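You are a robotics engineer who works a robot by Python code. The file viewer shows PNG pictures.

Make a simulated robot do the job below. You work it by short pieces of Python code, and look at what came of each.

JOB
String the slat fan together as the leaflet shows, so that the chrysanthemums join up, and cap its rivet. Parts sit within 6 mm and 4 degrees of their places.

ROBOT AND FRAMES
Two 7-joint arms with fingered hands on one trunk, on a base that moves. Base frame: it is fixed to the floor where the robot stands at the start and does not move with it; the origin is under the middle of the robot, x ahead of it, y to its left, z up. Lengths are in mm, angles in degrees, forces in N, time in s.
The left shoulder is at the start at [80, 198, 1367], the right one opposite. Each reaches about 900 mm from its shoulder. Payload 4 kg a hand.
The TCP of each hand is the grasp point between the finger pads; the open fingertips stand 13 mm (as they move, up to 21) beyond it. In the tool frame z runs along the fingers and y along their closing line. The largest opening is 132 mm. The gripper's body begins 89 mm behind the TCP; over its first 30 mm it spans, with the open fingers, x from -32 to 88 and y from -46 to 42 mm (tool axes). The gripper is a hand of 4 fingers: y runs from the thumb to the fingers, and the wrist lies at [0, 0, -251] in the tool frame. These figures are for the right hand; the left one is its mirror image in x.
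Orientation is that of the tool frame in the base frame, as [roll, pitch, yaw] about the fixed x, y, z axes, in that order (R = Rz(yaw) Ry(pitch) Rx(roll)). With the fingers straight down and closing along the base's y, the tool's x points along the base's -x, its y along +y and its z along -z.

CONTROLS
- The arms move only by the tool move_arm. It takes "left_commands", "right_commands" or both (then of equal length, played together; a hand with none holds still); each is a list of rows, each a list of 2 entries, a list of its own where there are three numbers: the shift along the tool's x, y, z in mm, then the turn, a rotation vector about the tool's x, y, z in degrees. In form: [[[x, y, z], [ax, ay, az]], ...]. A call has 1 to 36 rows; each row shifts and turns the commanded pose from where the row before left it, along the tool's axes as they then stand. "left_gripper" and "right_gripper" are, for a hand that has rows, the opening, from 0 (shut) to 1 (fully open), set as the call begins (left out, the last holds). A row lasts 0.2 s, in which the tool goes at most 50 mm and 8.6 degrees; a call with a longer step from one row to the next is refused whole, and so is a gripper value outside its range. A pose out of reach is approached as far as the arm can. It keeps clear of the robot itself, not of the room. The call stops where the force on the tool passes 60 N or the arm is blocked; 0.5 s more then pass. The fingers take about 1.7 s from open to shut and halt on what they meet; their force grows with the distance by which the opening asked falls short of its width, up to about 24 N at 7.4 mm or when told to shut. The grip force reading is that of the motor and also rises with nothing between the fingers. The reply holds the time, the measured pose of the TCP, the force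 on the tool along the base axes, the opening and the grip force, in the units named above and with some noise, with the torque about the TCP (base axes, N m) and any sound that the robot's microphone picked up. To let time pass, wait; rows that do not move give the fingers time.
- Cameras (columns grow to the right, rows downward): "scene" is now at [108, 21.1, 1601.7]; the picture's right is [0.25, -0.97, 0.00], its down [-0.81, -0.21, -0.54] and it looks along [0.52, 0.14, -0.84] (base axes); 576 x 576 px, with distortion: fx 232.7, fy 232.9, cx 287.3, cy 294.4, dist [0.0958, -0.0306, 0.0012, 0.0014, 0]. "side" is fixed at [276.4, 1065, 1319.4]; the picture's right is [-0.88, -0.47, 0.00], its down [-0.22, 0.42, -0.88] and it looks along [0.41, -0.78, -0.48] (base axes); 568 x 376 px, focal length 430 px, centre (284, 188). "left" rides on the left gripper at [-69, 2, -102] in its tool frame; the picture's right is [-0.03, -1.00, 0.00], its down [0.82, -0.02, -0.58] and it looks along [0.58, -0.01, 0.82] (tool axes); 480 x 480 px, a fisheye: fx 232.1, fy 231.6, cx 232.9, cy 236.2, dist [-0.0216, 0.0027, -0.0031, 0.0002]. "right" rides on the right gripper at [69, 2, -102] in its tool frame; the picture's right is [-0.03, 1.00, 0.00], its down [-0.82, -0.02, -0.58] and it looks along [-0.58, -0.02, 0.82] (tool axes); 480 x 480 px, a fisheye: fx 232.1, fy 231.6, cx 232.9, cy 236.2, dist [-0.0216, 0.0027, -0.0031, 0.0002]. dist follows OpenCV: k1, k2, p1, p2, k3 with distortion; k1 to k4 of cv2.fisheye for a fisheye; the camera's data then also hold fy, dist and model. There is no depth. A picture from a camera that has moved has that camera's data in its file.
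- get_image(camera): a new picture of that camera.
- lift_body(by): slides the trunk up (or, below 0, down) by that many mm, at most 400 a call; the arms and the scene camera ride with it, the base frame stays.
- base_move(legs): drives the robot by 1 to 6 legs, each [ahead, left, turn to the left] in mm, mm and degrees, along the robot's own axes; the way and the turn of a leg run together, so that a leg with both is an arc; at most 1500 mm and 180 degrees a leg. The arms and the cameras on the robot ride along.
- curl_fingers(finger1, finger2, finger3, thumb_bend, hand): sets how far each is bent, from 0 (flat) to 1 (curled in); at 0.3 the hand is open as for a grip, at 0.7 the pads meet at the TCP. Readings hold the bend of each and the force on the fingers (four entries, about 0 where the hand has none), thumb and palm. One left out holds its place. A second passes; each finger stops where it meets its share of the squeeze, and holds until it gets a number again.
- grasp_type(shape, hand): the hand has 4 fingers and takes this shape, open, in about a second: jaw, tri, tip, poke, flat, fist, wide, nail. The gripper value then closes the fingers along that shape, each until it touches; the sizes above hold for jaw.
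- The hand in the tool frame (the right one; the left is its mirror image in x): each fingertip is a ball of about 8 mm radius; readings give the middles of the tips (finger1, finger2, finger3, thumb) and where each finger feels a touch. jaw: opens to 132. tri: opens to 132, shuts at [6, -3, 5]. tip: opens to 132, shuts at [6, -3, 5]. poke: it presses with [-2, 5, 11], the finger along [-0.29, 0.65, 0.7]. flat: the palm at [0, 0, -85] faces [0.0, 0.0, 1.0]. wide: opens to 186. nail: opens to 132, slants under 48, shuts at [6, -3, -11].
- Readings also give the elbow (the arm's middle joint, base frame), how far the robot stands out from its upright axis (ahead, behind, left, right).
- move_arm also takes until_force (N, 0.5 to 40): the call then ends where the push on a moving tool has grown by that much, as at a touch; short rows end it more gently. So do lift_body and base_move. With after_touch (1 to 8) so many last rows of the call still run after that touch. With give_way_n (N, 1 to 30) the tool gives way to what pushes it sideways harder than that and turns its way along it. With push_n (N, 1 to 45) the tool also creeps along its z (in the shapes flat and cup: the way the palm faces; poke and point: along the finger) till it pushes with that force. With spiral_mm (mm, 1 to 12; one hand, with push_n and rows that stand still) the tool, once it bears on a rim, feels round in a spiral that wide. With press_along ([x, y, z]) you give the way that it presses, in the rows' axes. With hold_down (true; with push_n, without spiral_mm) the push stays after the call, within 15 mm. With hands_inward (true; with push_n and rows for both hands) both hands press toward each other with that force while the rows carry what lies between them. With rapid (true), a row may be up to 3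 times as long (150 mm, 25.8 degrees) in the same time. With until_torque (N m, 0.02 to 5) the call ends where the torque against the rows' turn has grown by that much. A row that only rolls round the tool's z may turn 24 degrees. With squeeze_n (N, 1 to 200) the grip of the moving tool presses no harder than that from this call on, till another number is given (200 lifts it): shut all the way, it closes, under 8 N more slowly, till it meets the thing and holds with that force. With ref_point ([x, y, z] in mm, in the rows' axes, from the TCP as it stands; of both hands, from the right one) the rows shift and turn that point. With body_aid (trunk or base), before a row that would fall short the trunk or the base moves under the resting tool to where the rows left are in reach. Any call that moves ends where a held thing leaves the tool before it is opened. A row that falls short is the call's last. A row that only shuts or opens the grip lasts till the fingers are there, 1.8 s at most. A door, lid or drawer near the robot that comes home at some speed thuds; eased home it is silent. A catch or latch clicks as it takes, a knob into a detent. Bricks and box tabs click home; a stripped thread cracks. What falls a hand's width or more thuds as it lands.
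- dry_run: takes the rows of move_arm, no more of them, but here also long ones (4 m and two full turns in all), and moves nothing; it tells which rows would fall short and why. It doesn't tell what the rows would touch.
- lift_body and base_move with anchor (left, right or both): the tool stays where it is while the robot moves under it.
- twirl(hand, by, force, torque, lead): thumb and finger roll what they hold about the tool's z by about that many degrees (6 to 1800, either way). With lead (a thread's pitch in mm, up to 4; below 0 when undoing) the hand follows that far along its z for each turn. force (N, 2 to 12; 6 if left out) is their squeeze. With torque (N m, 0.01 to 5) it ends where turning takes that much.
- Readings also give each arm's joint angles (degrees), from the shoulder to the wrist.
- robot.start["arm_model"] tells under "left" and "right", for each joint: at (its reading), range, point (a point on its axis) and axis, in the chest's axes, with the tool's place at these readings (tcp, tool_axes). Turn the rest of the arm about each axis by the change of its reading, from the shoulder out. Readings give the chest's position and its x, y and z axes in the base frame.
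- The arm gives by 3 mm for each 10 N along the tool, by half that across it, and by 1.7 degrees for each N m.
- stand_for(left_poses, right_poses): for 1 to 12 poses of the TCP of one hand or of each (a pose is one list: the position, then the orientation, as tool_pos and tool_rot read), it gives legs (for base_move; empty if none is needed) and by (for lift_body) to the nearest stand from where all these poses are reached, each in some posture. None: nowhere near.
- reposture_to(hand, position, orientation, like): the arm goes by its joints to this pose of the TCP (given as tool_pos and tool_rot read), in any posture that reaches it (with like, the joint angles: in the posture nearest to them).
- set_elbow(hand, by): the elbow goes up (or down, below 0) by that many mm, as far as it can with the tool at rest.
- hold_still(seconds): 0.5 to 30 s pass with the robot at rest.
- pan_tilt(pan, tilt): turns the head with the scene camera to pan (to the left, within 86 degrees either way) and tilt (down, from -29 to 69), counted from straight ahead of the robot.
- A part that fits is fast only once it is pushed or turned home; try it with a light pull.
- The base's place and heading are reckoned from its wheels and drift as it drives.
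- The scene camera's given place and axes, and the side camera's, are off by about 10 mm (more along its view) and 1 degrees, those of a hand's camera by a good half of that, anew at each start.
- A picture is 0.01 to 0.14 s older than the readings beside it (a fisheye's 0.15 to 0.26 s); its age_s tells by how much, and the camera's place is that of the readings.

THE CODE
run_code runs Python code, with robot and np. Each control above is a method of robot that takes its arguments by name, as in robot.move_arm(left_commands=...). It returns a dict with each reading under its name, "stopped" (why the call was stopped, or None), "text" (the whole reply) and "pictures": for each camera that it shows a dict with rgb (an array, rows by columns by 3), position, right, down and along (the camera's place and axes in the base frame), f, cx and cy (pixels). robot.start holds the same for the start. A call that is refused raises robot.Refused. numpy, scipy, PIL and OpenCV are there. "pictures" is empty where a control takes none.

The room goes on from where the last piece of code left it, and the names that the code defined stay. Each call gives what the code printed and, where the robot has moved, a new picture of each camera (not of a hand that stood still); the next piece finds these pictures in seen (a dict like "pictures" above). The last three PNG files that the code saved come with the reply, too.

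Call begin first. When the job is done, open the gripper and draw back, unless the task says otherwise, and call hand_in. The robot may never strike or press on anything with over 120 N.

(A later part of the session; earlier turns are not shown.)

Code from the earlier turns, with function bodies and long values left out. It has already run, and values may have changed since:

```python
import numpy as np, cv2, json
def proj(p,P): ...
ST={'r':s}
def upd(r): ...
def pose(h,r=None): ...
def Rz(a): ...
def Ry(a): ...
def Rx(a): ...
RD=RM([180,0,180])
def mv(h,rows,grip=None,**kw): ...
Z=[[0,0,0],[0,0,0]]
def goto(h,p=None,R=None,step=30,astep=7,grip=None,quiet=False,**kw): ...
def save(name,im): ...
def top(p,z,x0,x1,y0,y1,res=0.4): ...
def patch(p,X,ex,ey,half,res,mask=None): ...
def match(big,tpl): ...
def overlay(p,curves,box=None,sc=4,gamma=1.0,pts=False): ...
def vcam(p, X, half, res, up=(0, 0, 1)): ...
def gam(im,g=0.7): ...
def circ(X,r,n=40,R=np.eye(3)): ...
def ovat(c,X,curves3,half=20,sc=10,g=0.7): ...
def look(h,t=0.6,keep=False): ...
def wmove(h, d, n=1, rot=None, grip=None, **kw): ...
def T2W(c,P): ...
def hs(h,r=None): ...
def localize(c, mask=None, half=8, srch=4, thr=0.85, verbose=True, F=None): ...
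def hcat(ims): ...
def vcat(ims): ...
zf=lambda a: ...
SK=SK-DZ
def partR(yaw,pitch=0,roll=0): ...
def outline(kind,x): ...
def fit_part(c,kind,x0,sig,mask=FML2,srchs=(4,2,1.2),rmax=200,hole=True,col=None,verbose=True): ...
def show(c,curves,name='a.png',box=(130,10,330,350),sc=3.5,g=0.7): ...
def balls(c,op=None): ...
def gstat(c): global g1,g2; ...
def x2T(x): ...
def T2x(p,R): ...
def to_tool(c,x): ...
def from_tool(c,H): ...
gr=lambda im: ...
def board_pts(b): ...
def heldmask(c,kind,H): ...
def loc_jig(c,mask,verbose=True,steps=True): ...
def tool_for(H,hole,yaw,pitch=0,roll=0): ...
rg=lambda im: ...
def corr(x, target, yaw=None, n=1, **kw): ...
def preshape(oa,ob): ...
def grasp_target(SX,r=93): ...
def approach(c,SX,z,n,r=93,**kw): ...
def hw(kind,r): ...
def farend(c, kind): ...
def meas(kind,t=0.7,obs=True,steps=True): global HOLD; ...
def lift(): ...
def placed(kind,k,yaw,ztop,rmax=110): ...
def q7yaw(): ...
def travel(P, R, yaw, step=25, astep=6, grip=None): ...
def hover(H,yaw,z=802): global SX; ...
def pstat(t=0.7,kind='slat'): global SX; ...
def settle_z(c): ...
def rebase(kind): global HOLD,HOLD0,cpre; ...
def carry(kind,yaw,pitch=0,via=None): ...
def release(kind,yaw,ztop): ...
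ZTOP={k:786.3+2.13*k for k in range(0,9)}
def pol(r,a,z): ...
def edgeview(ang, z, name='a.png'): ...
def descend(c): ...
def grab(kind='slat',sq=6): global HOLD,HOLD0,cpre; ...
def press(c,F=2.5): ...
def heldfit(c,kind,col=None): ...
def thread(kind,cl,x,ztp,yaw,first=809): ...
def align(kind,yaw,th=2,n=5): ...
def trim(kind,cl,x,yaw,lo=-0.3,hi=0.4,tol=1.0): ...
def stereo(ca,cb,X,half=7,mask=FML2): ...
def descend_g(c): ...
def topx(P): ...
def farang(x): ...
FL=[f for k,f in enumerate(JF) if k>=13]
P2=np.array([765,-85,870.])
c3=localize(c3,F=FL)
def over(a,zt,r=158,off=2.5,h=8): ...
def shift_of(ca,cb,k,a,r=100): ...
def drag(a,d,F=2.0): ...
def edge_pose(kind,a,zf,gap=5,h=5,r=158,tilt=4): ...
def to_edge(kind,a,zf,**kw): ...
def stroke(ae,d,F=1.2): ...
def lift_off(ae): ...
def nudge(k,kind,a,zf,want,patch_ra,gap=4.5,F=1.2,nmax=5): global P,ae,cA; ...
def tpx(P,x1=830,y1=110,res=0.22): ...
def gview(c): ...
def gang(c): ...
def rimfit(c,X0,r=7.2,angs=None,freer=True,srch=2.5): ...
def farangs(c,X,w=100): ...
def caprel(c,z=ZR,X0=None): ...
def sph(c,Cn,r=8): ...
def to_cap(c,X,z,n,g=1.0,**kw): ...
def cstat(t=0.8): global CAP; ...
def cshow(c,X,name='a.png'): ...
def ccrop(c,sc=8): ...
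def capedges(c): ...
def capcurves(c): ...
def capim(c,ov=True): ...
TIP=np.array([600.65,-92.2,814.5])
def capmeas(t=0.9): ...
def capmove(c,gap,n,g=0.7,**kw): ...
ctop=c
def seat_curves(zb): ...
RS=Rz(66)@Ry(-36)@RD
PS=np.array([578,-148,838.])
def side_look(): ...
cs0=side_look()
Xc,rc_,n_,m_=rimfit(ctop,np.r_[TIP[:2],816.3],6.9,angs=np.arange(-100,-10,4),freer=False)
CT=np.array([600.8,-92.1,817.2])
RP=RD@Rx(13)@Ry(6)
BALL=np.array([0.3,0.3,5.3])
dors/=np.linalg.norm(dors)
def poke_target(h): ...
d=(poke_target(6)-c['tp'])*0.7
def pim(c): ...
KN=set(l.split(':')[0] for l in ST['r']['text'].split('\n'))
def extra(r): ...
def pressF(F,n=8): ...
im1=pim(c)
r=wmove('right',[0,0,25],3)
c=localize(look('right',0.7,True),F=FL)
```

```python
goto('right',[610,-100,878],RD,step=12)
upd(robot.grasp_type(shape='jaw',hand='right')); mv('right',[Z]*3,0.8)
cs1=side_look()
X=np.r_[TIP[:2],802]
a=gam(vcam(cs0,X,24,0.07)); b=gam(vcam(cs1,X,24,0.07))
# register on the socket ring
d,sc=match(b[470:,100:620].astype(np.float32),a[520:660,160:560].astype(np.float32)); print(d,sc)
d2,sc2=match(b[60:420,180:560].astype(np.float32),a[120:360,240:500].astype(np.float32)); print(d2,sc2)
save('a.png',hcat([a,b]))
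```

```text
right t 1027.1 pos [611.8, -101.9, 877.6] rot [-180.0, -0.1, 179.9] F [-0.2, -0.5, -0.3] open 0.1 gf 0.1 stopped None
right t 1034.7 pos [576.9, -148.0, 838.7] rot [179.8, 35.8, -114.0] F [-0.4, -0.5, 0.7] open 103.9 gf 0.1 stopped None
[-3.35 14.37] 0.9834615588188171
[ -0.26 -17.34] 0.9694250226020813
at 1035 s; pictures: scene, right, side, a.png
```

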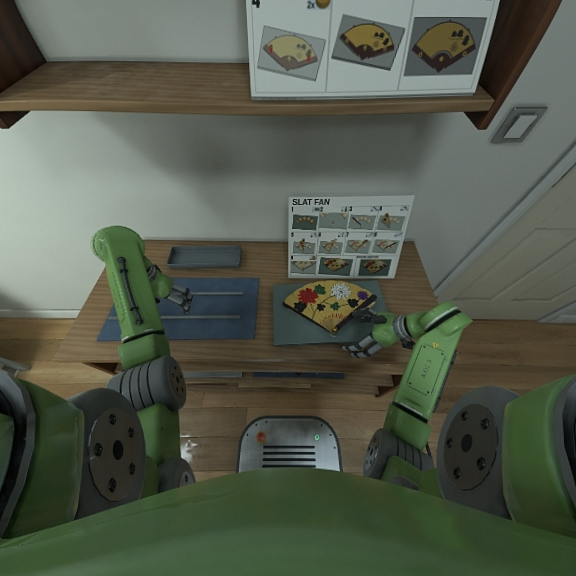

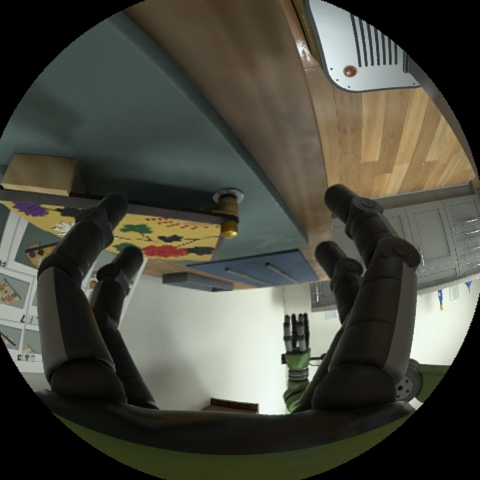

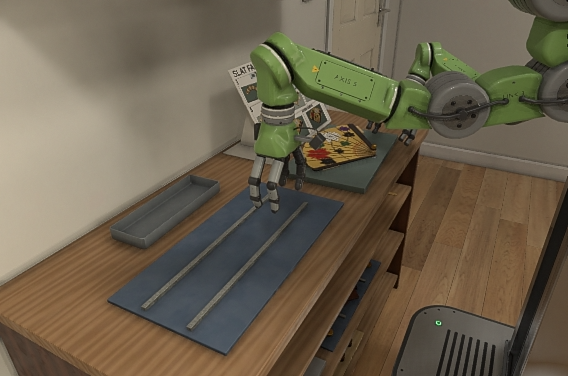

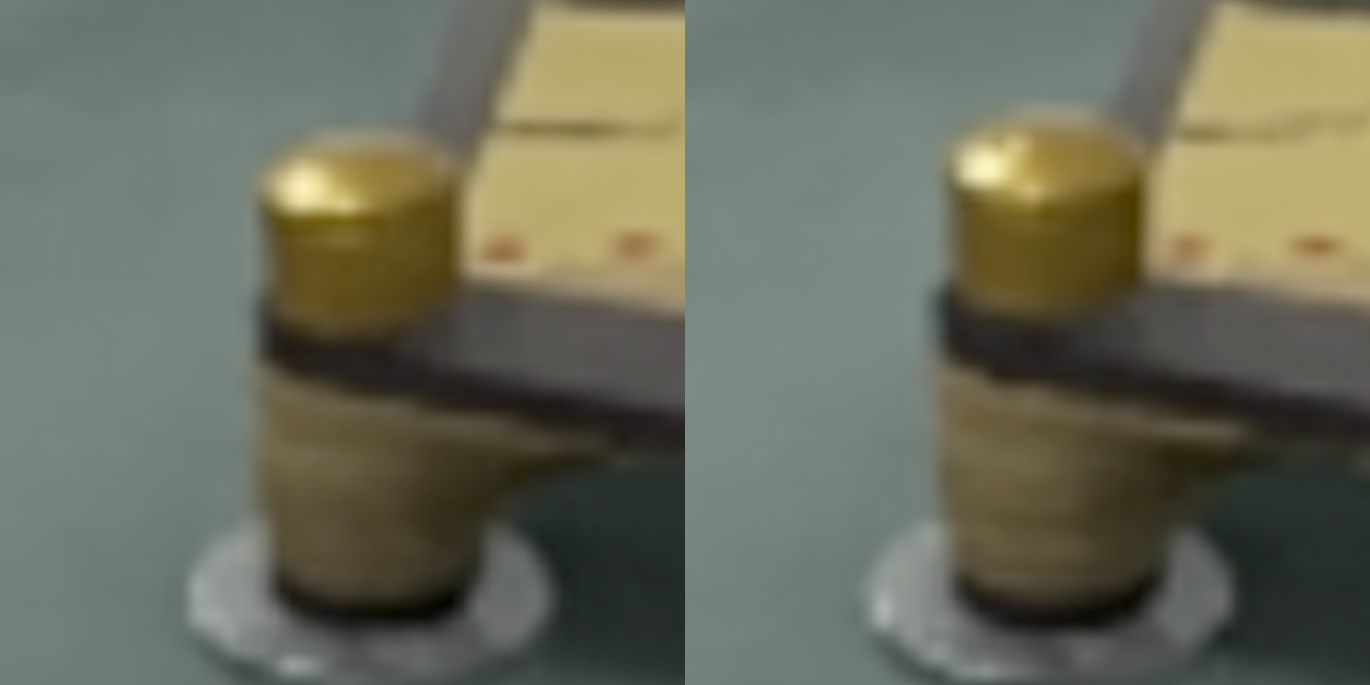

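```python
goto('right',PS+[0,0,30],RS,step=10,quiet=True,grip=1); goto('right',[640,-130,885],Rz(40)@Ry(-10)@RD,step=15,astep=5,quiet=True); goto('right',[735,-85,872],RD,step=15)
c5=localize(look('right',0.8,True),F=FL)
im=gam(top(c5,797,570,830,-280,110,0.3)).copy(); save('b.png',im)
NOM={k:48.38-13*(k-1) for k in range(1,9)}; NOM[0]=56.0; NOM[9]=-50.2
cur=[]
for k in range(10):
    kd='guard' if k in(0,9) else 'slat'; r_=np.linspace(20,203,20)
    cur.append(np.r_[SK[:2],ZTOP[k]]+np.c_[r_,hw(kd,r_),0*r_]@Rz(NOM[k]).T)
save('a.png',overlay(c5,[proj(c5,q) for q in cur],(30,10,430,280),3.5,0.7))
```

```text
right t 1040.3 pos [734.0, -84.6, 873.6] rot [-180.0, 0.0, 179.9] F [0.2, -0.1, -0.4] open 131.6 gf 0.1 stopped None
loc n 29 d [ 0.66  0.39  0.5  -0.01 -0.01  0.01] med 0.08067238039335223
at 1041 s; pictures: scene, right, side, b.png, a.png
```

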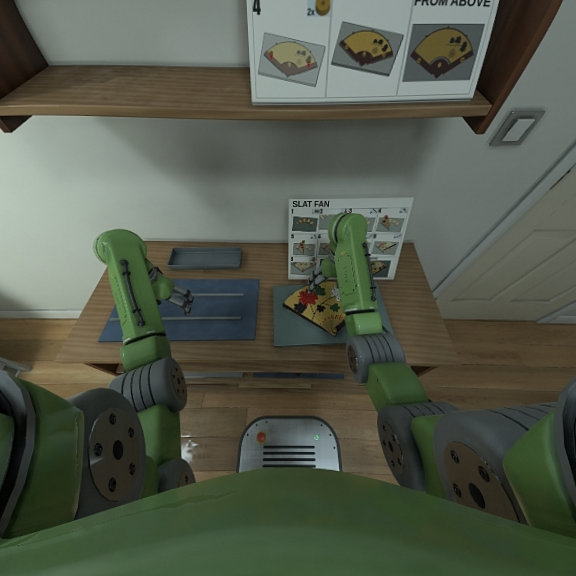

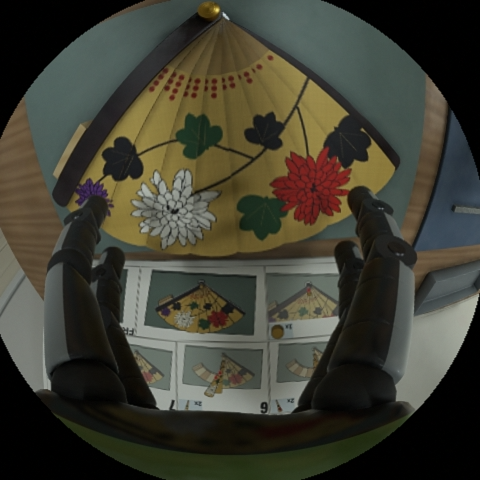

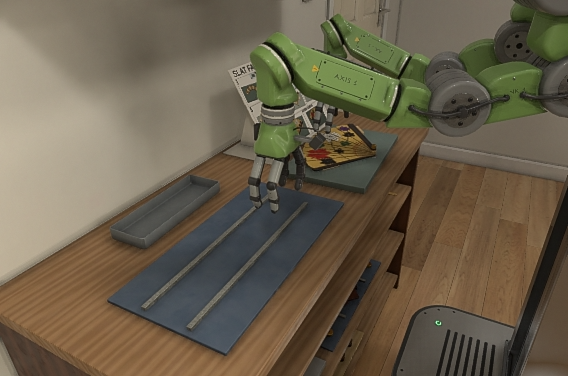

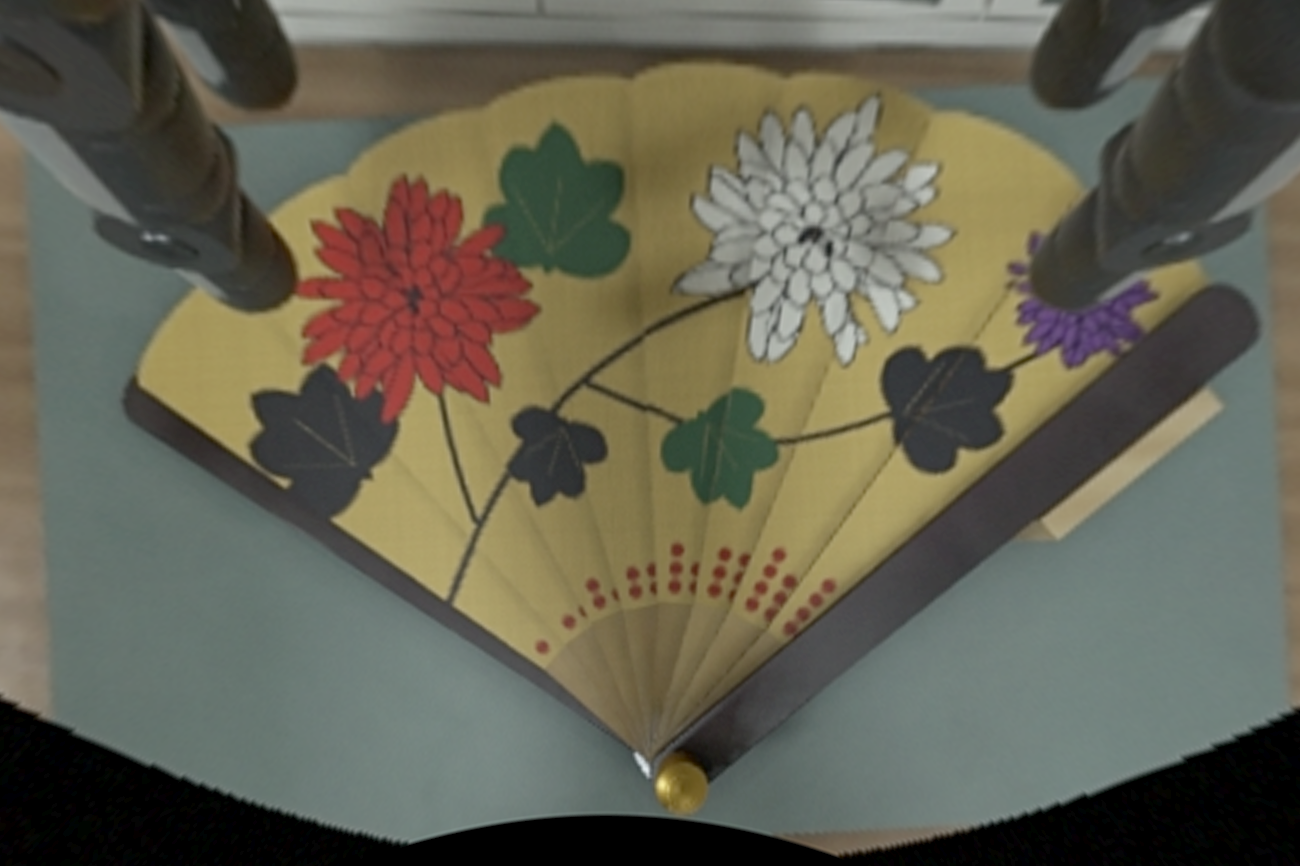

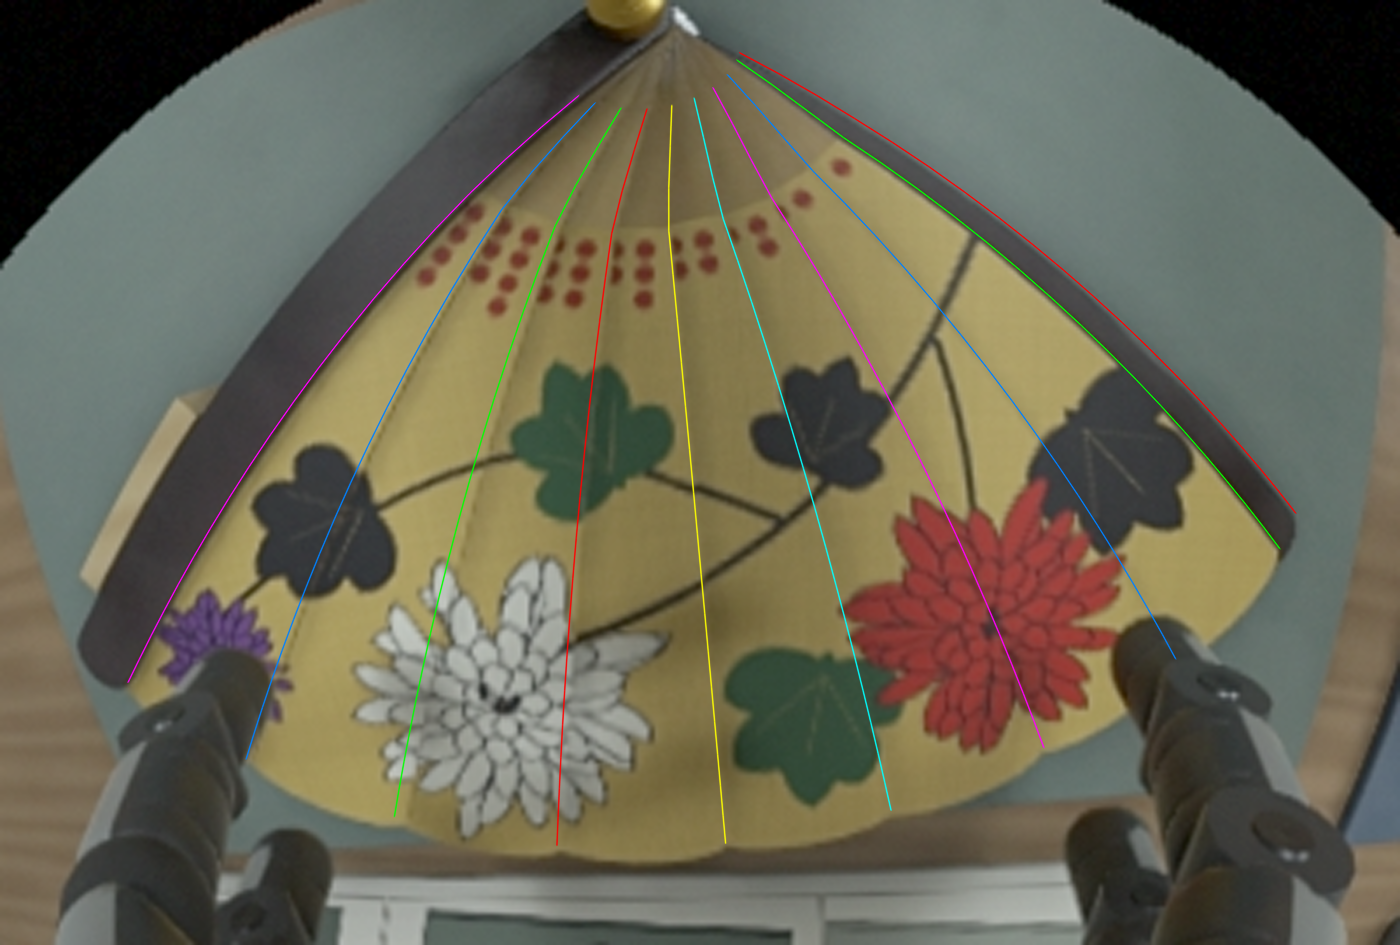

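```python
PR={1:(135,50),2:(150,36),3:(150,24),4:(170,12),5:(157,-4),6:(160,-15),7:(135,-28),8:(135,-41)}
A3={1:49.36,2:35.24,3:22.66,4:10.12,5:-2.36,6:-16.4,7:-29.36,8:-42.32}
def angles(c):
    out={}
    for k,(r_,a) in PR.items():
        X=pol(r_,a,ZTOP[k]); e1=Rz(a)[:,0]; e2=Rz(a)[:,1]
        t=patch(c3,X,e1,e2,8,0.25); b=patch(c,X,e1,e2,15,0.25); d,sc=match(b,t)
        if d is not None:
            out[k]=A3[k]+np.degrees(d[1]*0.25/r_); print(k,(d*0.25).round(2),round(sc,2),'angle',round(out[k],2),'off',round(out[k]-NOM[k],2))
    return out
an=angles(c5)
goto('right',P2,RD,step=10); c6=localize(look('right',0.8,True),F=FL); an=angles(c6)
save('a.png',vcat([gam(top(q,800,680,830,-270,-40,0.2)) for q in (c3,c6)]))
```

```text
1 [-0.12 -2.39] 0.99 angle 48.35 off -0.03
2 [-0.01 -0.9 ] 0.96 angle 34.9 off -0.48
3 [ 0.15 -1.3 ] 0.96 angle 22.16 off -0.22
4 [ 0.16 -1.35] 0.74 angle 9.67 off 0.29
5 [ 0.05 -2.7 ] 0.88 angle -3.34 off 0.28
6 [0.26 1.11] 0.96 angle -16.0 off 0.62
7 [0.   1.68] 1.0 angle -28.65 off 0.97
8 [0.84 0.58] 0.98 angle -42.07 off 0.55
right t 1042.3 pos [765.2, -84.7, 869.3] rot [179.7, -0.1, 179.5] F [-0.8, 0.3, 0.5] open 131.6 gf 0.0 stopped None
loc n 27 d [-0.1   0.27  1.06 -0.03  0.    0.04] med 0.091454766511049
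1 [ 0.32 -2.29] 1.0 angle 48.39 off 0.01
2 [ 0.28 -0.74] 0.97 angle 34.96 off -0.42
3 [ 0.43 -1.04] 0.98 angle 22.26 off -0.12
4 [ 0.56 -1.2 ] 0.79 angle 9.71 off 0.33
5 [ 0.01 -2.58] 0.96 angle -3.3 off 0.32
6 [0.09 1.37] 0.98 angle -15.91 off 0.71
7 [-0.26  1.96] 1.0 angle -28.53 off 1.09
8 [0.54 0.77] 0.98 angle -41.99 off 0.63
at 1043 s; pictures: scene, right, side, a.png
```

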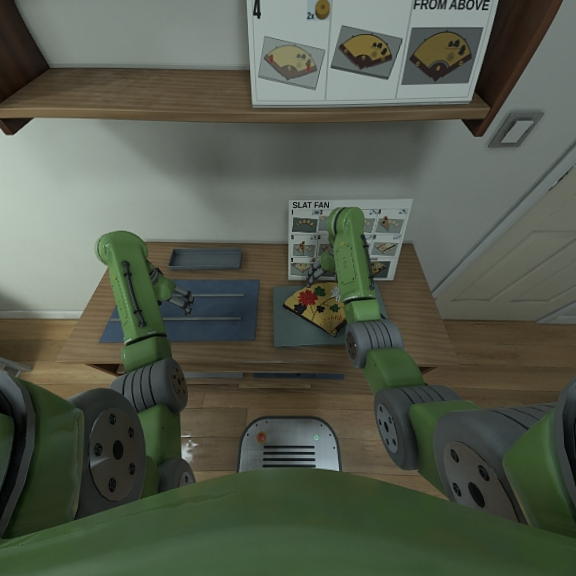

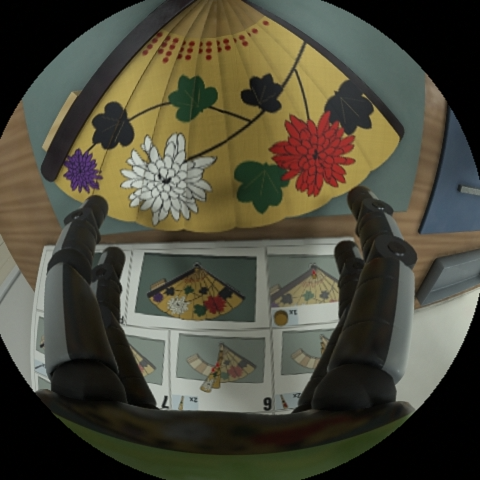

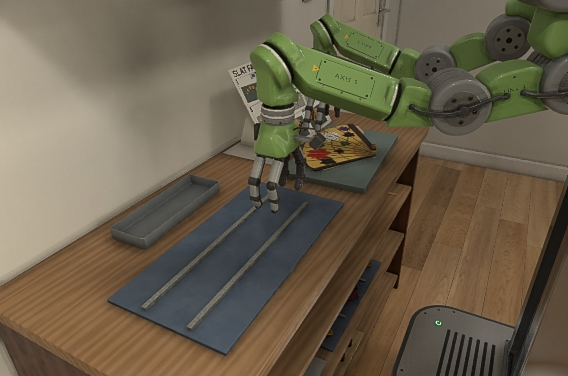

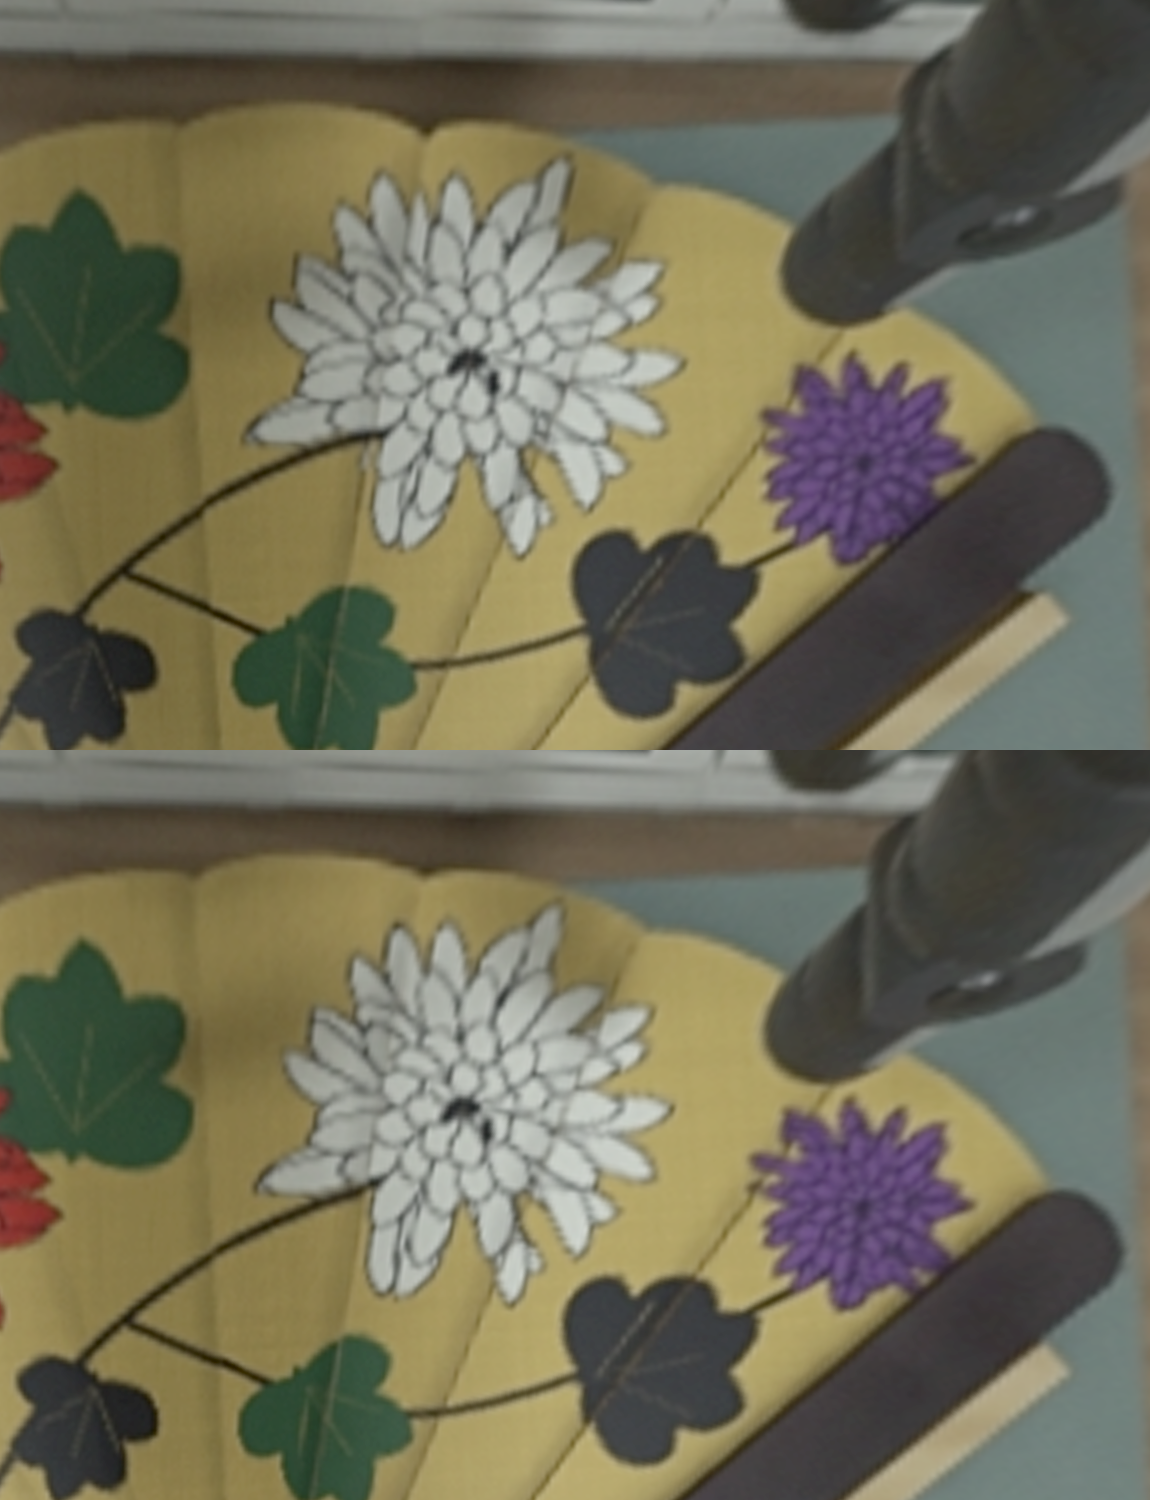

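```python
RC=Rz(-18)@RD
goto('right',[620,-98,868],RC,step=15,quiet=True)
upd(robot.grasp_type(shape='tip',hand='right')); mv('right',[Z]*9,22/132)
CR=np.array([600.6,-92.5,816.8])
goto('right',CR-RC@[17.8,0,5]+[0,0,14],RC,step=8,quiet=True)
c=localize(look('right',0.8,True),F=FL)
X,r_,n,m=rimfit(c,CR,6.9,angs=np.arange(-125,-20,4)); print(X,r_,n)
save('a.png',hcat([ovat(c,CR,[],30,10,0.55),ovat(c,CR,[circ(CR,6.9),circ(np.r_[CR[:2],807.7],6.3),circ(np.r_[CR[:2],806.5],8)],30,10,0.55)]))
```

```text
loc n 9 d [ 1.48  0.67 -0.14 -0.01  0.    0.02] med 0.055742358982229234
[600.49 -93.39 816.8 ] 6.742323111641627 27
at 1052 s; pictures: scene, right, side, a.png
```

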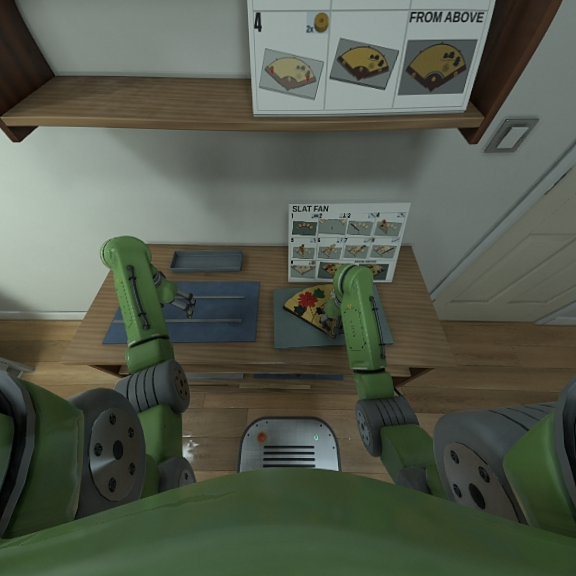

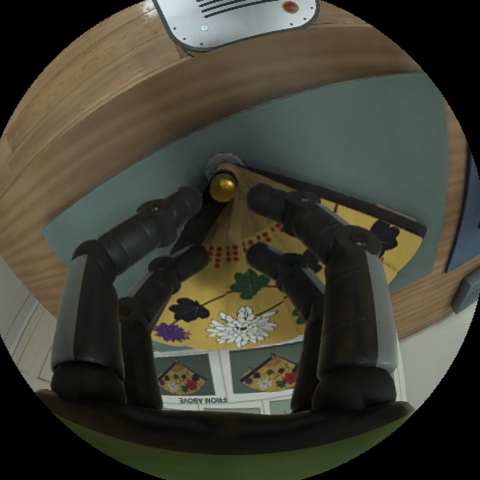

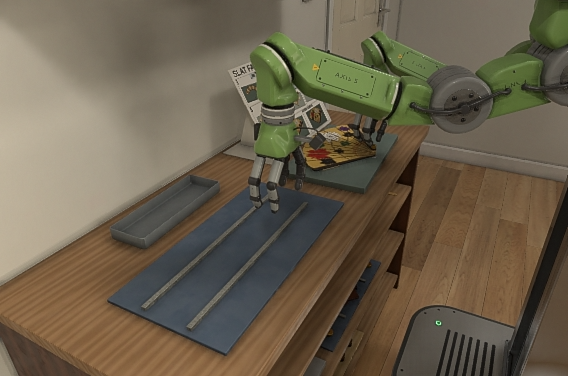

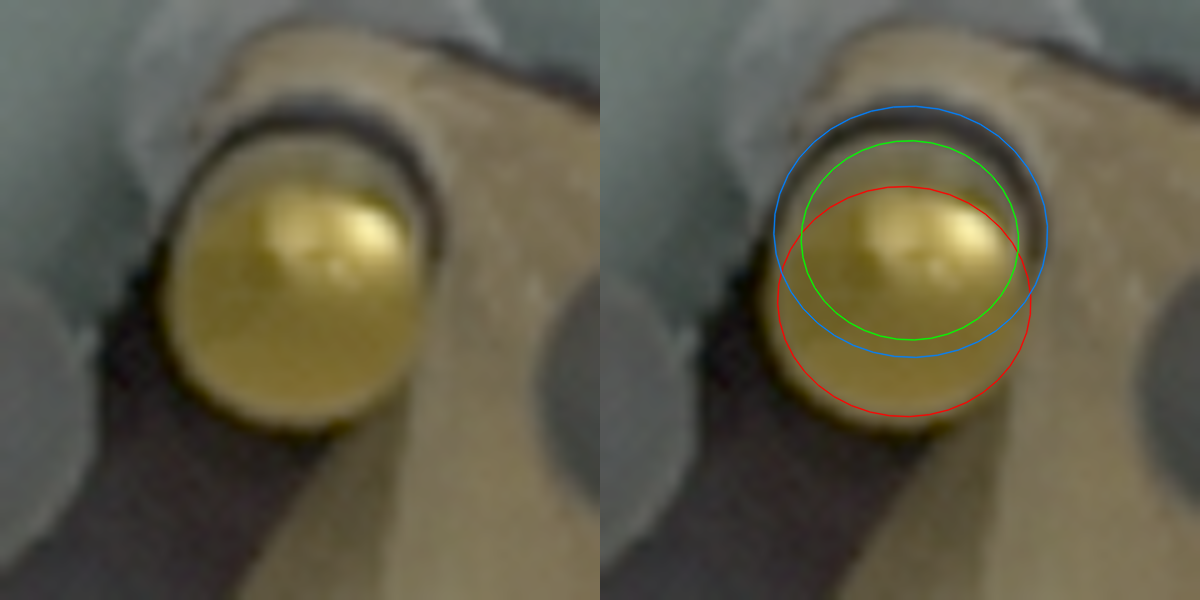

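```python
CR=np.array([600.4,-93.2,817.0]); PG=CR-RC@[17.8,-0.2,4.7]
def gmeas(t=0.8):
    c=localize(look('right',t),F=FL,verbose=False); st=c['st']; c['e']=c['tp']-PG
    print('err',c['e'],'F',st['right_mean force'],'ff',st['right_finger forces'],'open',st['right_opening'],extra(st)); return c
c=gmeas(0.5); wmove('right',-c['e']+[0,0,4],4); c=gmeas()
wmove('right',-c['e']*[0.7,0.7,0.9],4,until_force=1.5); c=gmeas()
for i in range(3):
    if np.linalg.norm(c['e'][:2])<0.8 and -0.6<c['e'][2]<0.7: break
    wmove('right',-c['e']*0.6,1); c=gmeas()
def hub(c): return overlay(c,[],(190,150,262,232),6,0.55)
im0=hub(c)
r=mv('right',[Z]*8,0,squeeze_n=4); print(extra(r)); c=gmeas(); cp0=c
save('a.png',hcat([im0,hub(c)]))
```

```text
err [ 1.11  1.38 13.2 ] F [0.08, 0.32, 0.31] ff [0.0, 0.0, 0.0, 0.0, 0.1, 0.0] open 21.0 []
err [ 0.34 -0.43  4.07] F [0.04, 0.15, -0.01] ff [0.0, 0.0, 0.0, 0.0, 0.0, 0.0] open 21.0 []
err [-0.3   0.05  1.13] F [0.07, -0.11, -0.24] ff [0.1, 0.0, 0.1, 0.0, 0.0, 0.0] open 21.0 []
err [-0.42  0.24 -0.13] F [0.14, 0.18, -0.25] ff [0.0, 0.0, 0.0, 0.0, 0.0, 0.0] open 21.0 []
['right_touch: [[17.9, 6.2, 6.3], -, -, [16.7, -5.7, 6.8]]', "right joints allow a turn about the tool's z of: [120.0, -250.0]"]
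err [-0.34  0.22 -0.17] F [-0.49, -0.51, -0.32] ff [2.6, 0.0, 0.0, 0.0, 3.0, 0.0] open 6.4 ['right_touch: [[16.8, 6.5, 5.9], -, -, [17.2, -7.1, 5.1]]']
at 1061 s; pictures: scene, right, side, a.png
```

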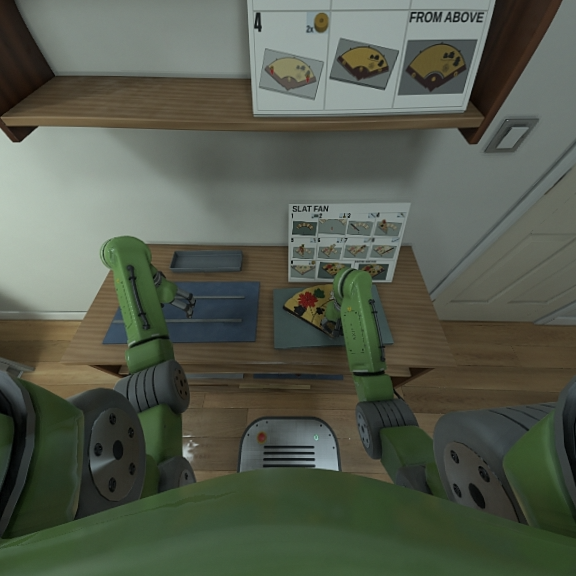

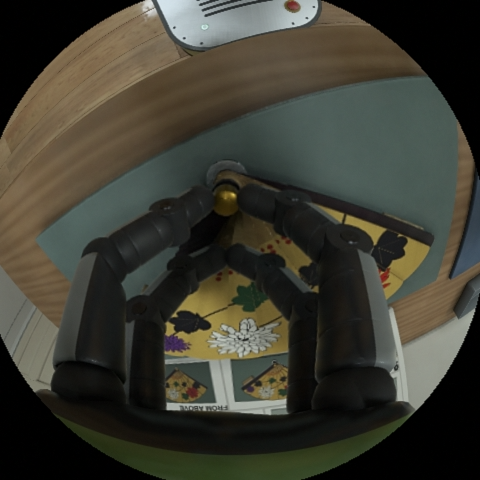

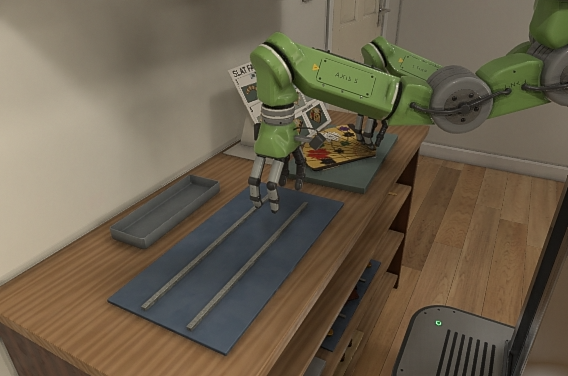

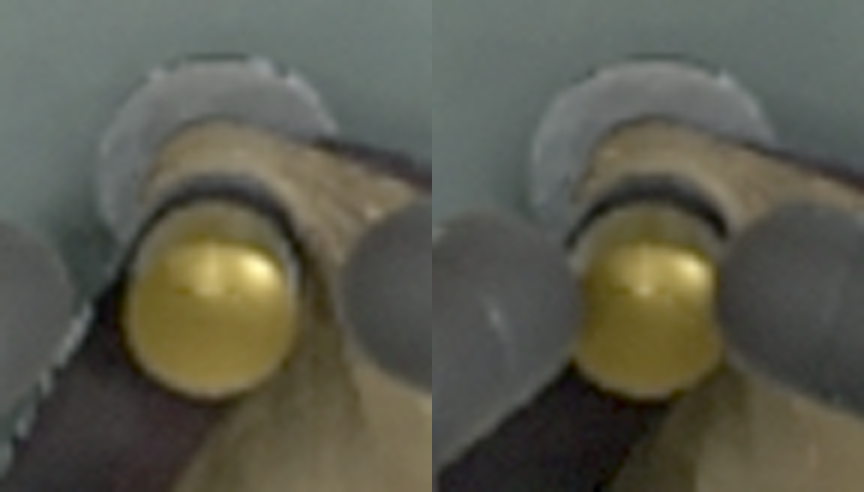

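```python
ims=[hub(cp0)]; cps=[cp0]
for i in range(3):
    r=wmove('right',[0,0,1.1],2); print(r['stopped'],extra(r)); c=gmeas(0.6); ims.append(hub(c)); cps.append(c)
    if c['st']['right_mean force'][2]<-1.5 or c['e'][2]>2.5 or c['st']['right_finger forces'][0]<0.8: break
save('a.png',hcat(ims))
```

```text
None ['right_touch: [[16.1, 6.6, 7.4], -, -, [16.1, -6.9, 6.9]]', "right joints allow a turn about the tool's z of: [120.0, -250.0]"]
err [-0.56  0.41  1.09] F [-0.5, -0.65, 0.05] ff [2.4, 0.0, 0.1, 0.0, 3.3, 0.1] open 4.6 ['right_touch: [[17.1, 6.9, 7.2], -, -, [16.9, -6.8, 7.0]]']
None ['right_touch: [[17.1, 6.6, 6.6], -, -, [17.5, -7.9, 6.9]]', "right joints allow a turn about the tool's z of: [120.0, -250.0]"]
err [-0.92  0.5   1.19] F [-0.93, -0.99, -0.23] ff [2.6, 0.0, 0.0, 0.1, 3.3, 0.0] open 4.6 ['right_touch: [[16.8, 6.7, 7.4], -, -, [17.1, -6.8, 6.7]]']
None ['right_touch: [[16.7, 6.9, 9.5], -, -, [17.3, -4.7, 8.8]]', "right joints allow a turn about the tool's z of: [120.0, -250.0]"]
err [-0.11  0.55  4.1 ] F [-1.29, -0.17, 2.84] ff [2.2, 0.1, 0.0, 0.1, 3.2, 0.1] open 3.8 ['right_touch: [[17.0, 5.3, 10.3], -, -, [17.1, -6.3, 9.0]]']
at 1065 s; pictures: scene, right, side, a.png
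```

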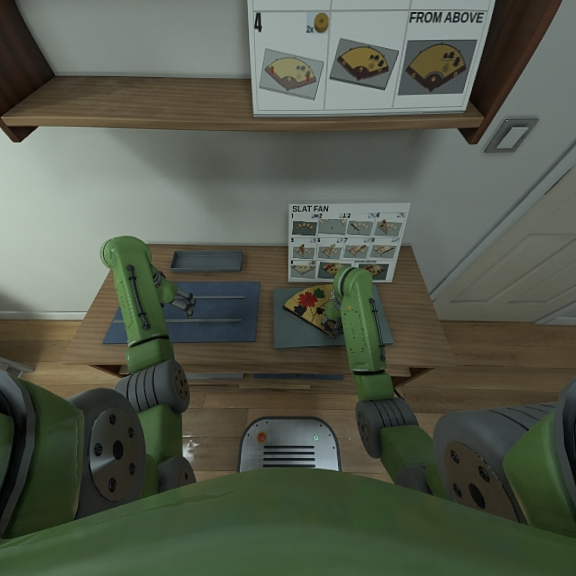

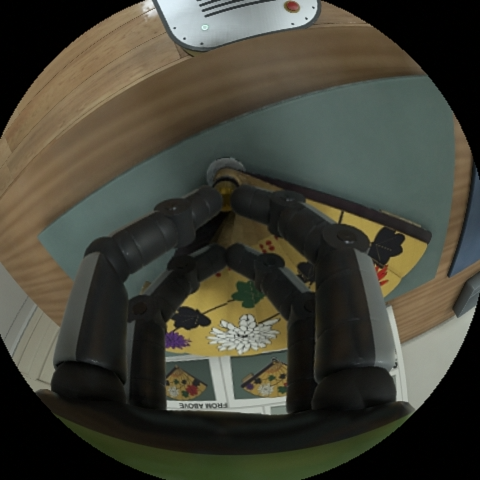

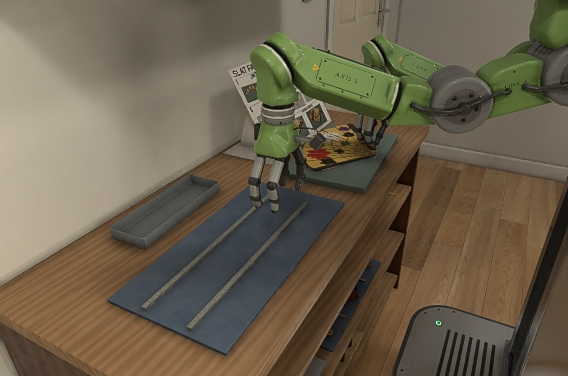

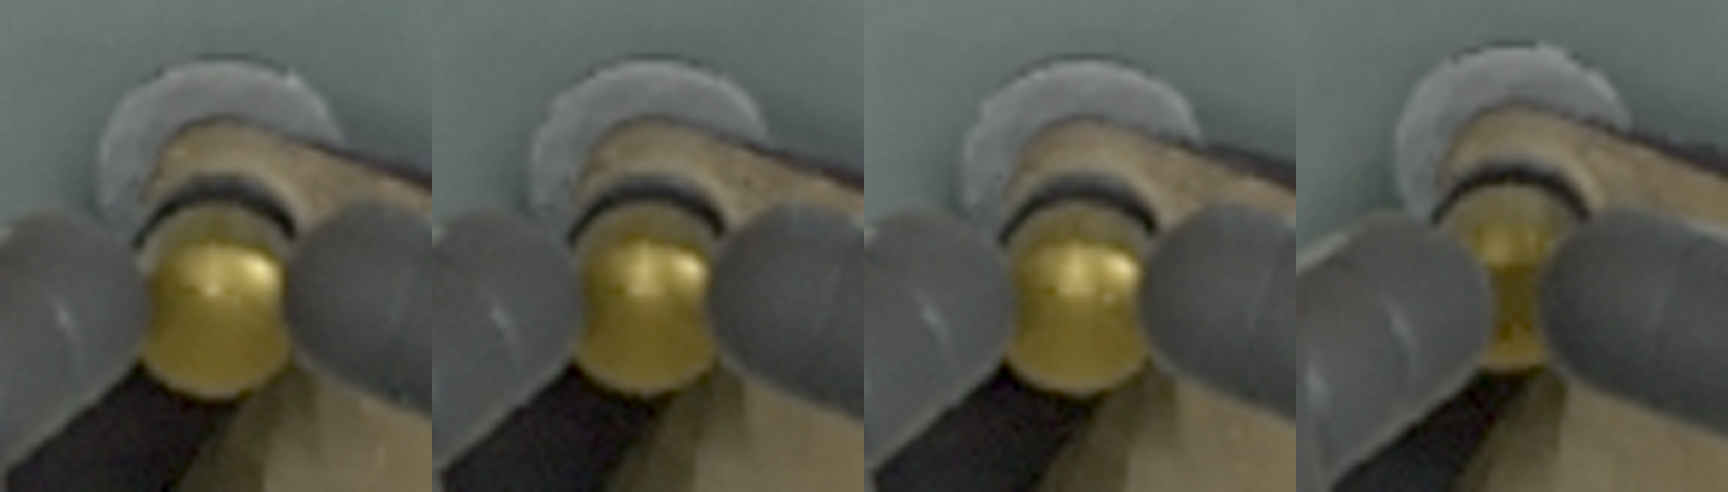

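```python
r=mv('right',[Z]*6,23/132); wmove('right',[0,0,12],3)
RC=Rz(-46)@RD; CR=np.array([600.4,-93.0,817.0]); PG=CR-RC@[17.6,-0.2,1.9]
goto('right',PG+[0,0,16],RC,step=6,astep=5,quiet=True)
c=gmeas(); wmove('right',-c['e']+[0,0,7],3); c=gmeas()
wmove('right',-c['e']*[0.7,0.7,0.85],6,until_force=1.5); c=gmeas()
for i in range(4):
    if np.linalg.norm(c['e'][:2])<0.7 and -0.7<c['e'][2]<0.7: break
    wmove('right',-c['e']*0.6,1); c=gmeas()
print(c['st']['right_fingertips'])
save('a.png',overlay(c,[proj(c,circ(CR,6.9))],(160,140,290,290),6,0.55))
```

```text
err [ 2.25 -1.04 16.36] F [-0.11, -0.15, 0.25] ff [0.0, 0.0, 0.0, 0.0, 0.1, 0.0] open 22.6 []
err [-0.2  -0.08  7.54] F [0.04, 0.31, -0.16] ff [0.1, 0.0, 0.0, 0.0, 0.1, 0.0] open 22.6 []
err [-1.01  0.18 -0.12] F [-0.23, 0.16, -0.32] ff [0.0, 0.1, 0.1, 0.0, 0.0, 0.0] open 22.6 []
err [-0.12 -0.13  0.72] F [-0.3, 0.12, -0.14] ff [0.0, 0.0, 0.0, 0.1, 0.0, 0.0] open 22.6 []
err [-0.12 -0.05  0.69] F [0.15, -0.18, -0.17] ff [0.0, 0.0, 0.0, 0.0, 0.0, 0.0] open 22.6 []
[[17.5, 18.9, 5.9], [-17.7, 18.8, 4.5], [-17.7, -19.2, 5.8], [19.2, -18.3, 4.6]]
at 1077 s; pictures: scene, right, side, a.png
```

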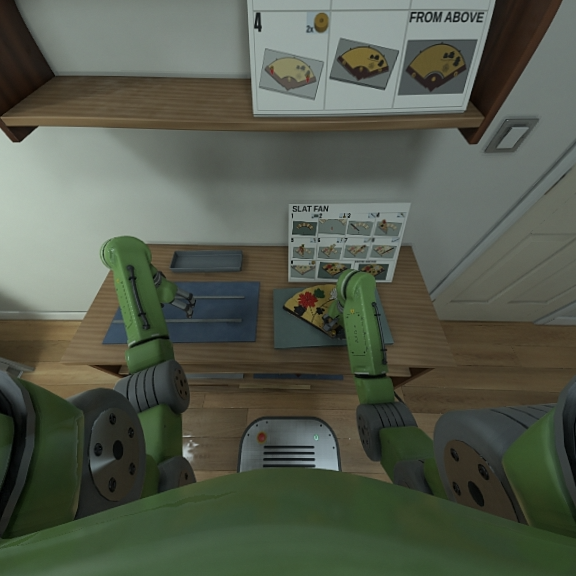

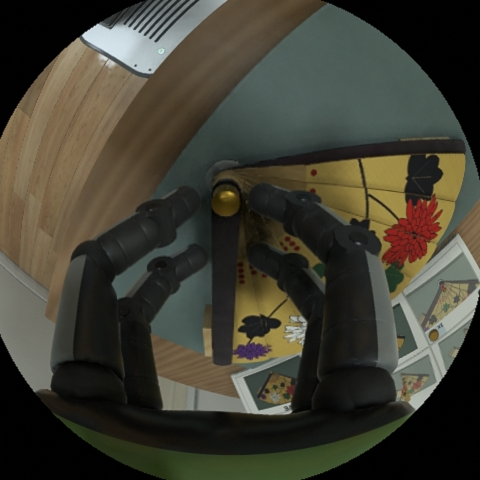

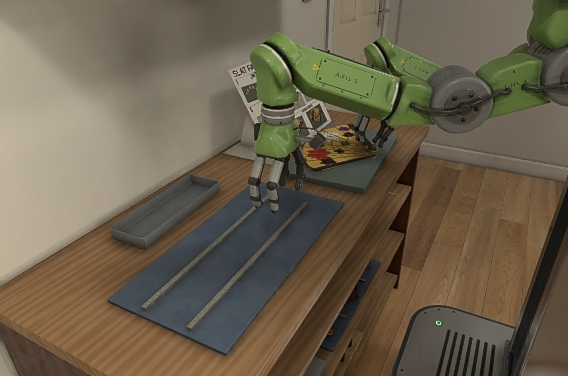

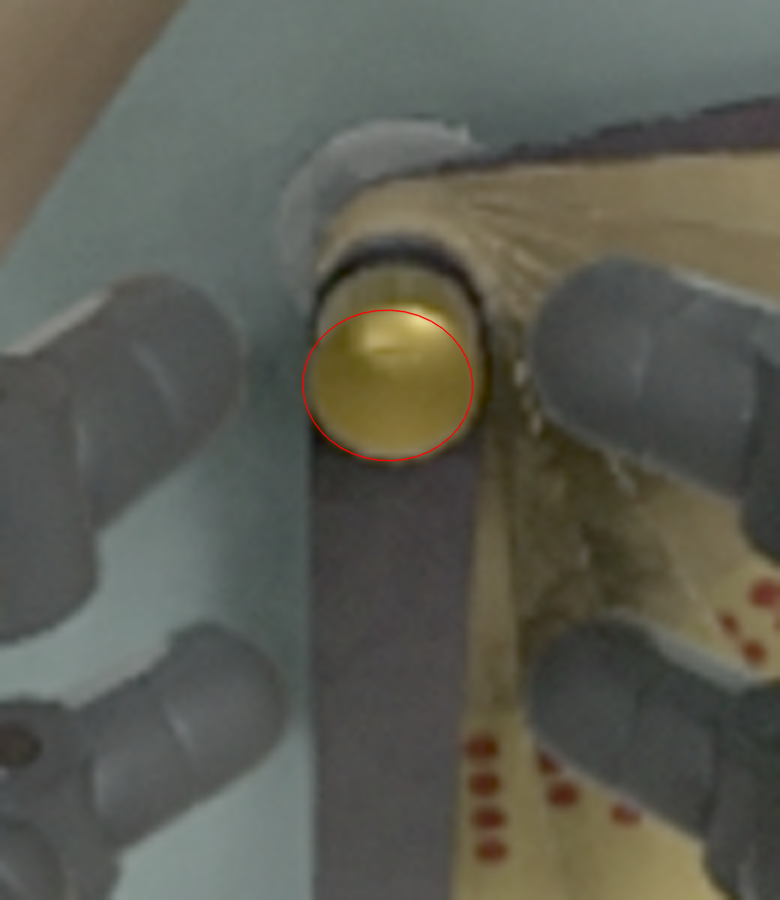

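```python
r=upd(robot.curl_fingers(finger1=0.70,thumb_bend=0.70,hand='right')); print(extra(r)); c=gmeas(0.8); cp0=c; print(c['st']['right_fingertips'])
ims=[hub(c)]; cps=[c]; ff=c['st']['right_finger forces']
if min(ff[0],ff[4])>1.2:
    for i in range(3):
        r=wmove('right',[0,0,0.9],1); print(r['stopped'],r['right_wrist_force'],[l for l in extra(r) if 'heard' in l]); c=gmeas(0.6); ims.append(hub(c)); cps.append(c)
        if c['st']['right_mean force'][2]<-1.5 or c['e'][2]-cp0['e'][2]>1.9: break
save('a.png',hcat(ims))
```

```text
['right_touch: [[18.6, 8.0, 5.8], -, -, [18.3, -6.1, 4.4]]']
err [-0.79 -0.82  0.32] F [-1.21, -1.11, -0.24] ff [2.1, 0.0, 0.0, 0.0, 4.6, 0.1] open 11.0 ['right_touch: [[17.7, 8.4, 7.3], -, -, [17.2, -5.2, 5.2]]']
[[18.4, 14.9, 6.6], [-17.7, 18.8, 4.5], [-17.7, -19.2, 5.8], [17.8, -10.7, 5.6]]
None [-2.5, -1.6, 1.2] []
err [-1.06 -0.75  0.5 ] F [-2.35, -0.8, -0.05] ff [1.9, 0.0, 0.0, 0.0, 4.6, 0.0] open 11.0 ['right_touch: [[17.7, 8.7, 6.8], -, -, [16.3, -4.8, 5.0]]']
None [-2.7, -1.5, -0.5] []
err [-0.89 -0.82  1.01] F [-2.2, -1.12, -0.74] ff [1.7, 0.1, 0.0, 0.0, 4.3, 0.0] open 11.1 ['right_touch: [[17.8, 9.6, 6.8], -, -, [16.9, -4.5, 6.2]]']
None [-1.8, -0.9, -0.9] []
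err [-1.55 -0.88  1.93] F [-1.99, -1.22, -1.09] ff [1.6, 0.1, 0.0, 0.0, 4.1, 0.2] open 11.5 ['right_touch: [[18.3, 8.8, 7.3], -, -, [17.5, -5.4, 5.8]]']
at 1082 s; pictures: scene, right, side, a.png
```

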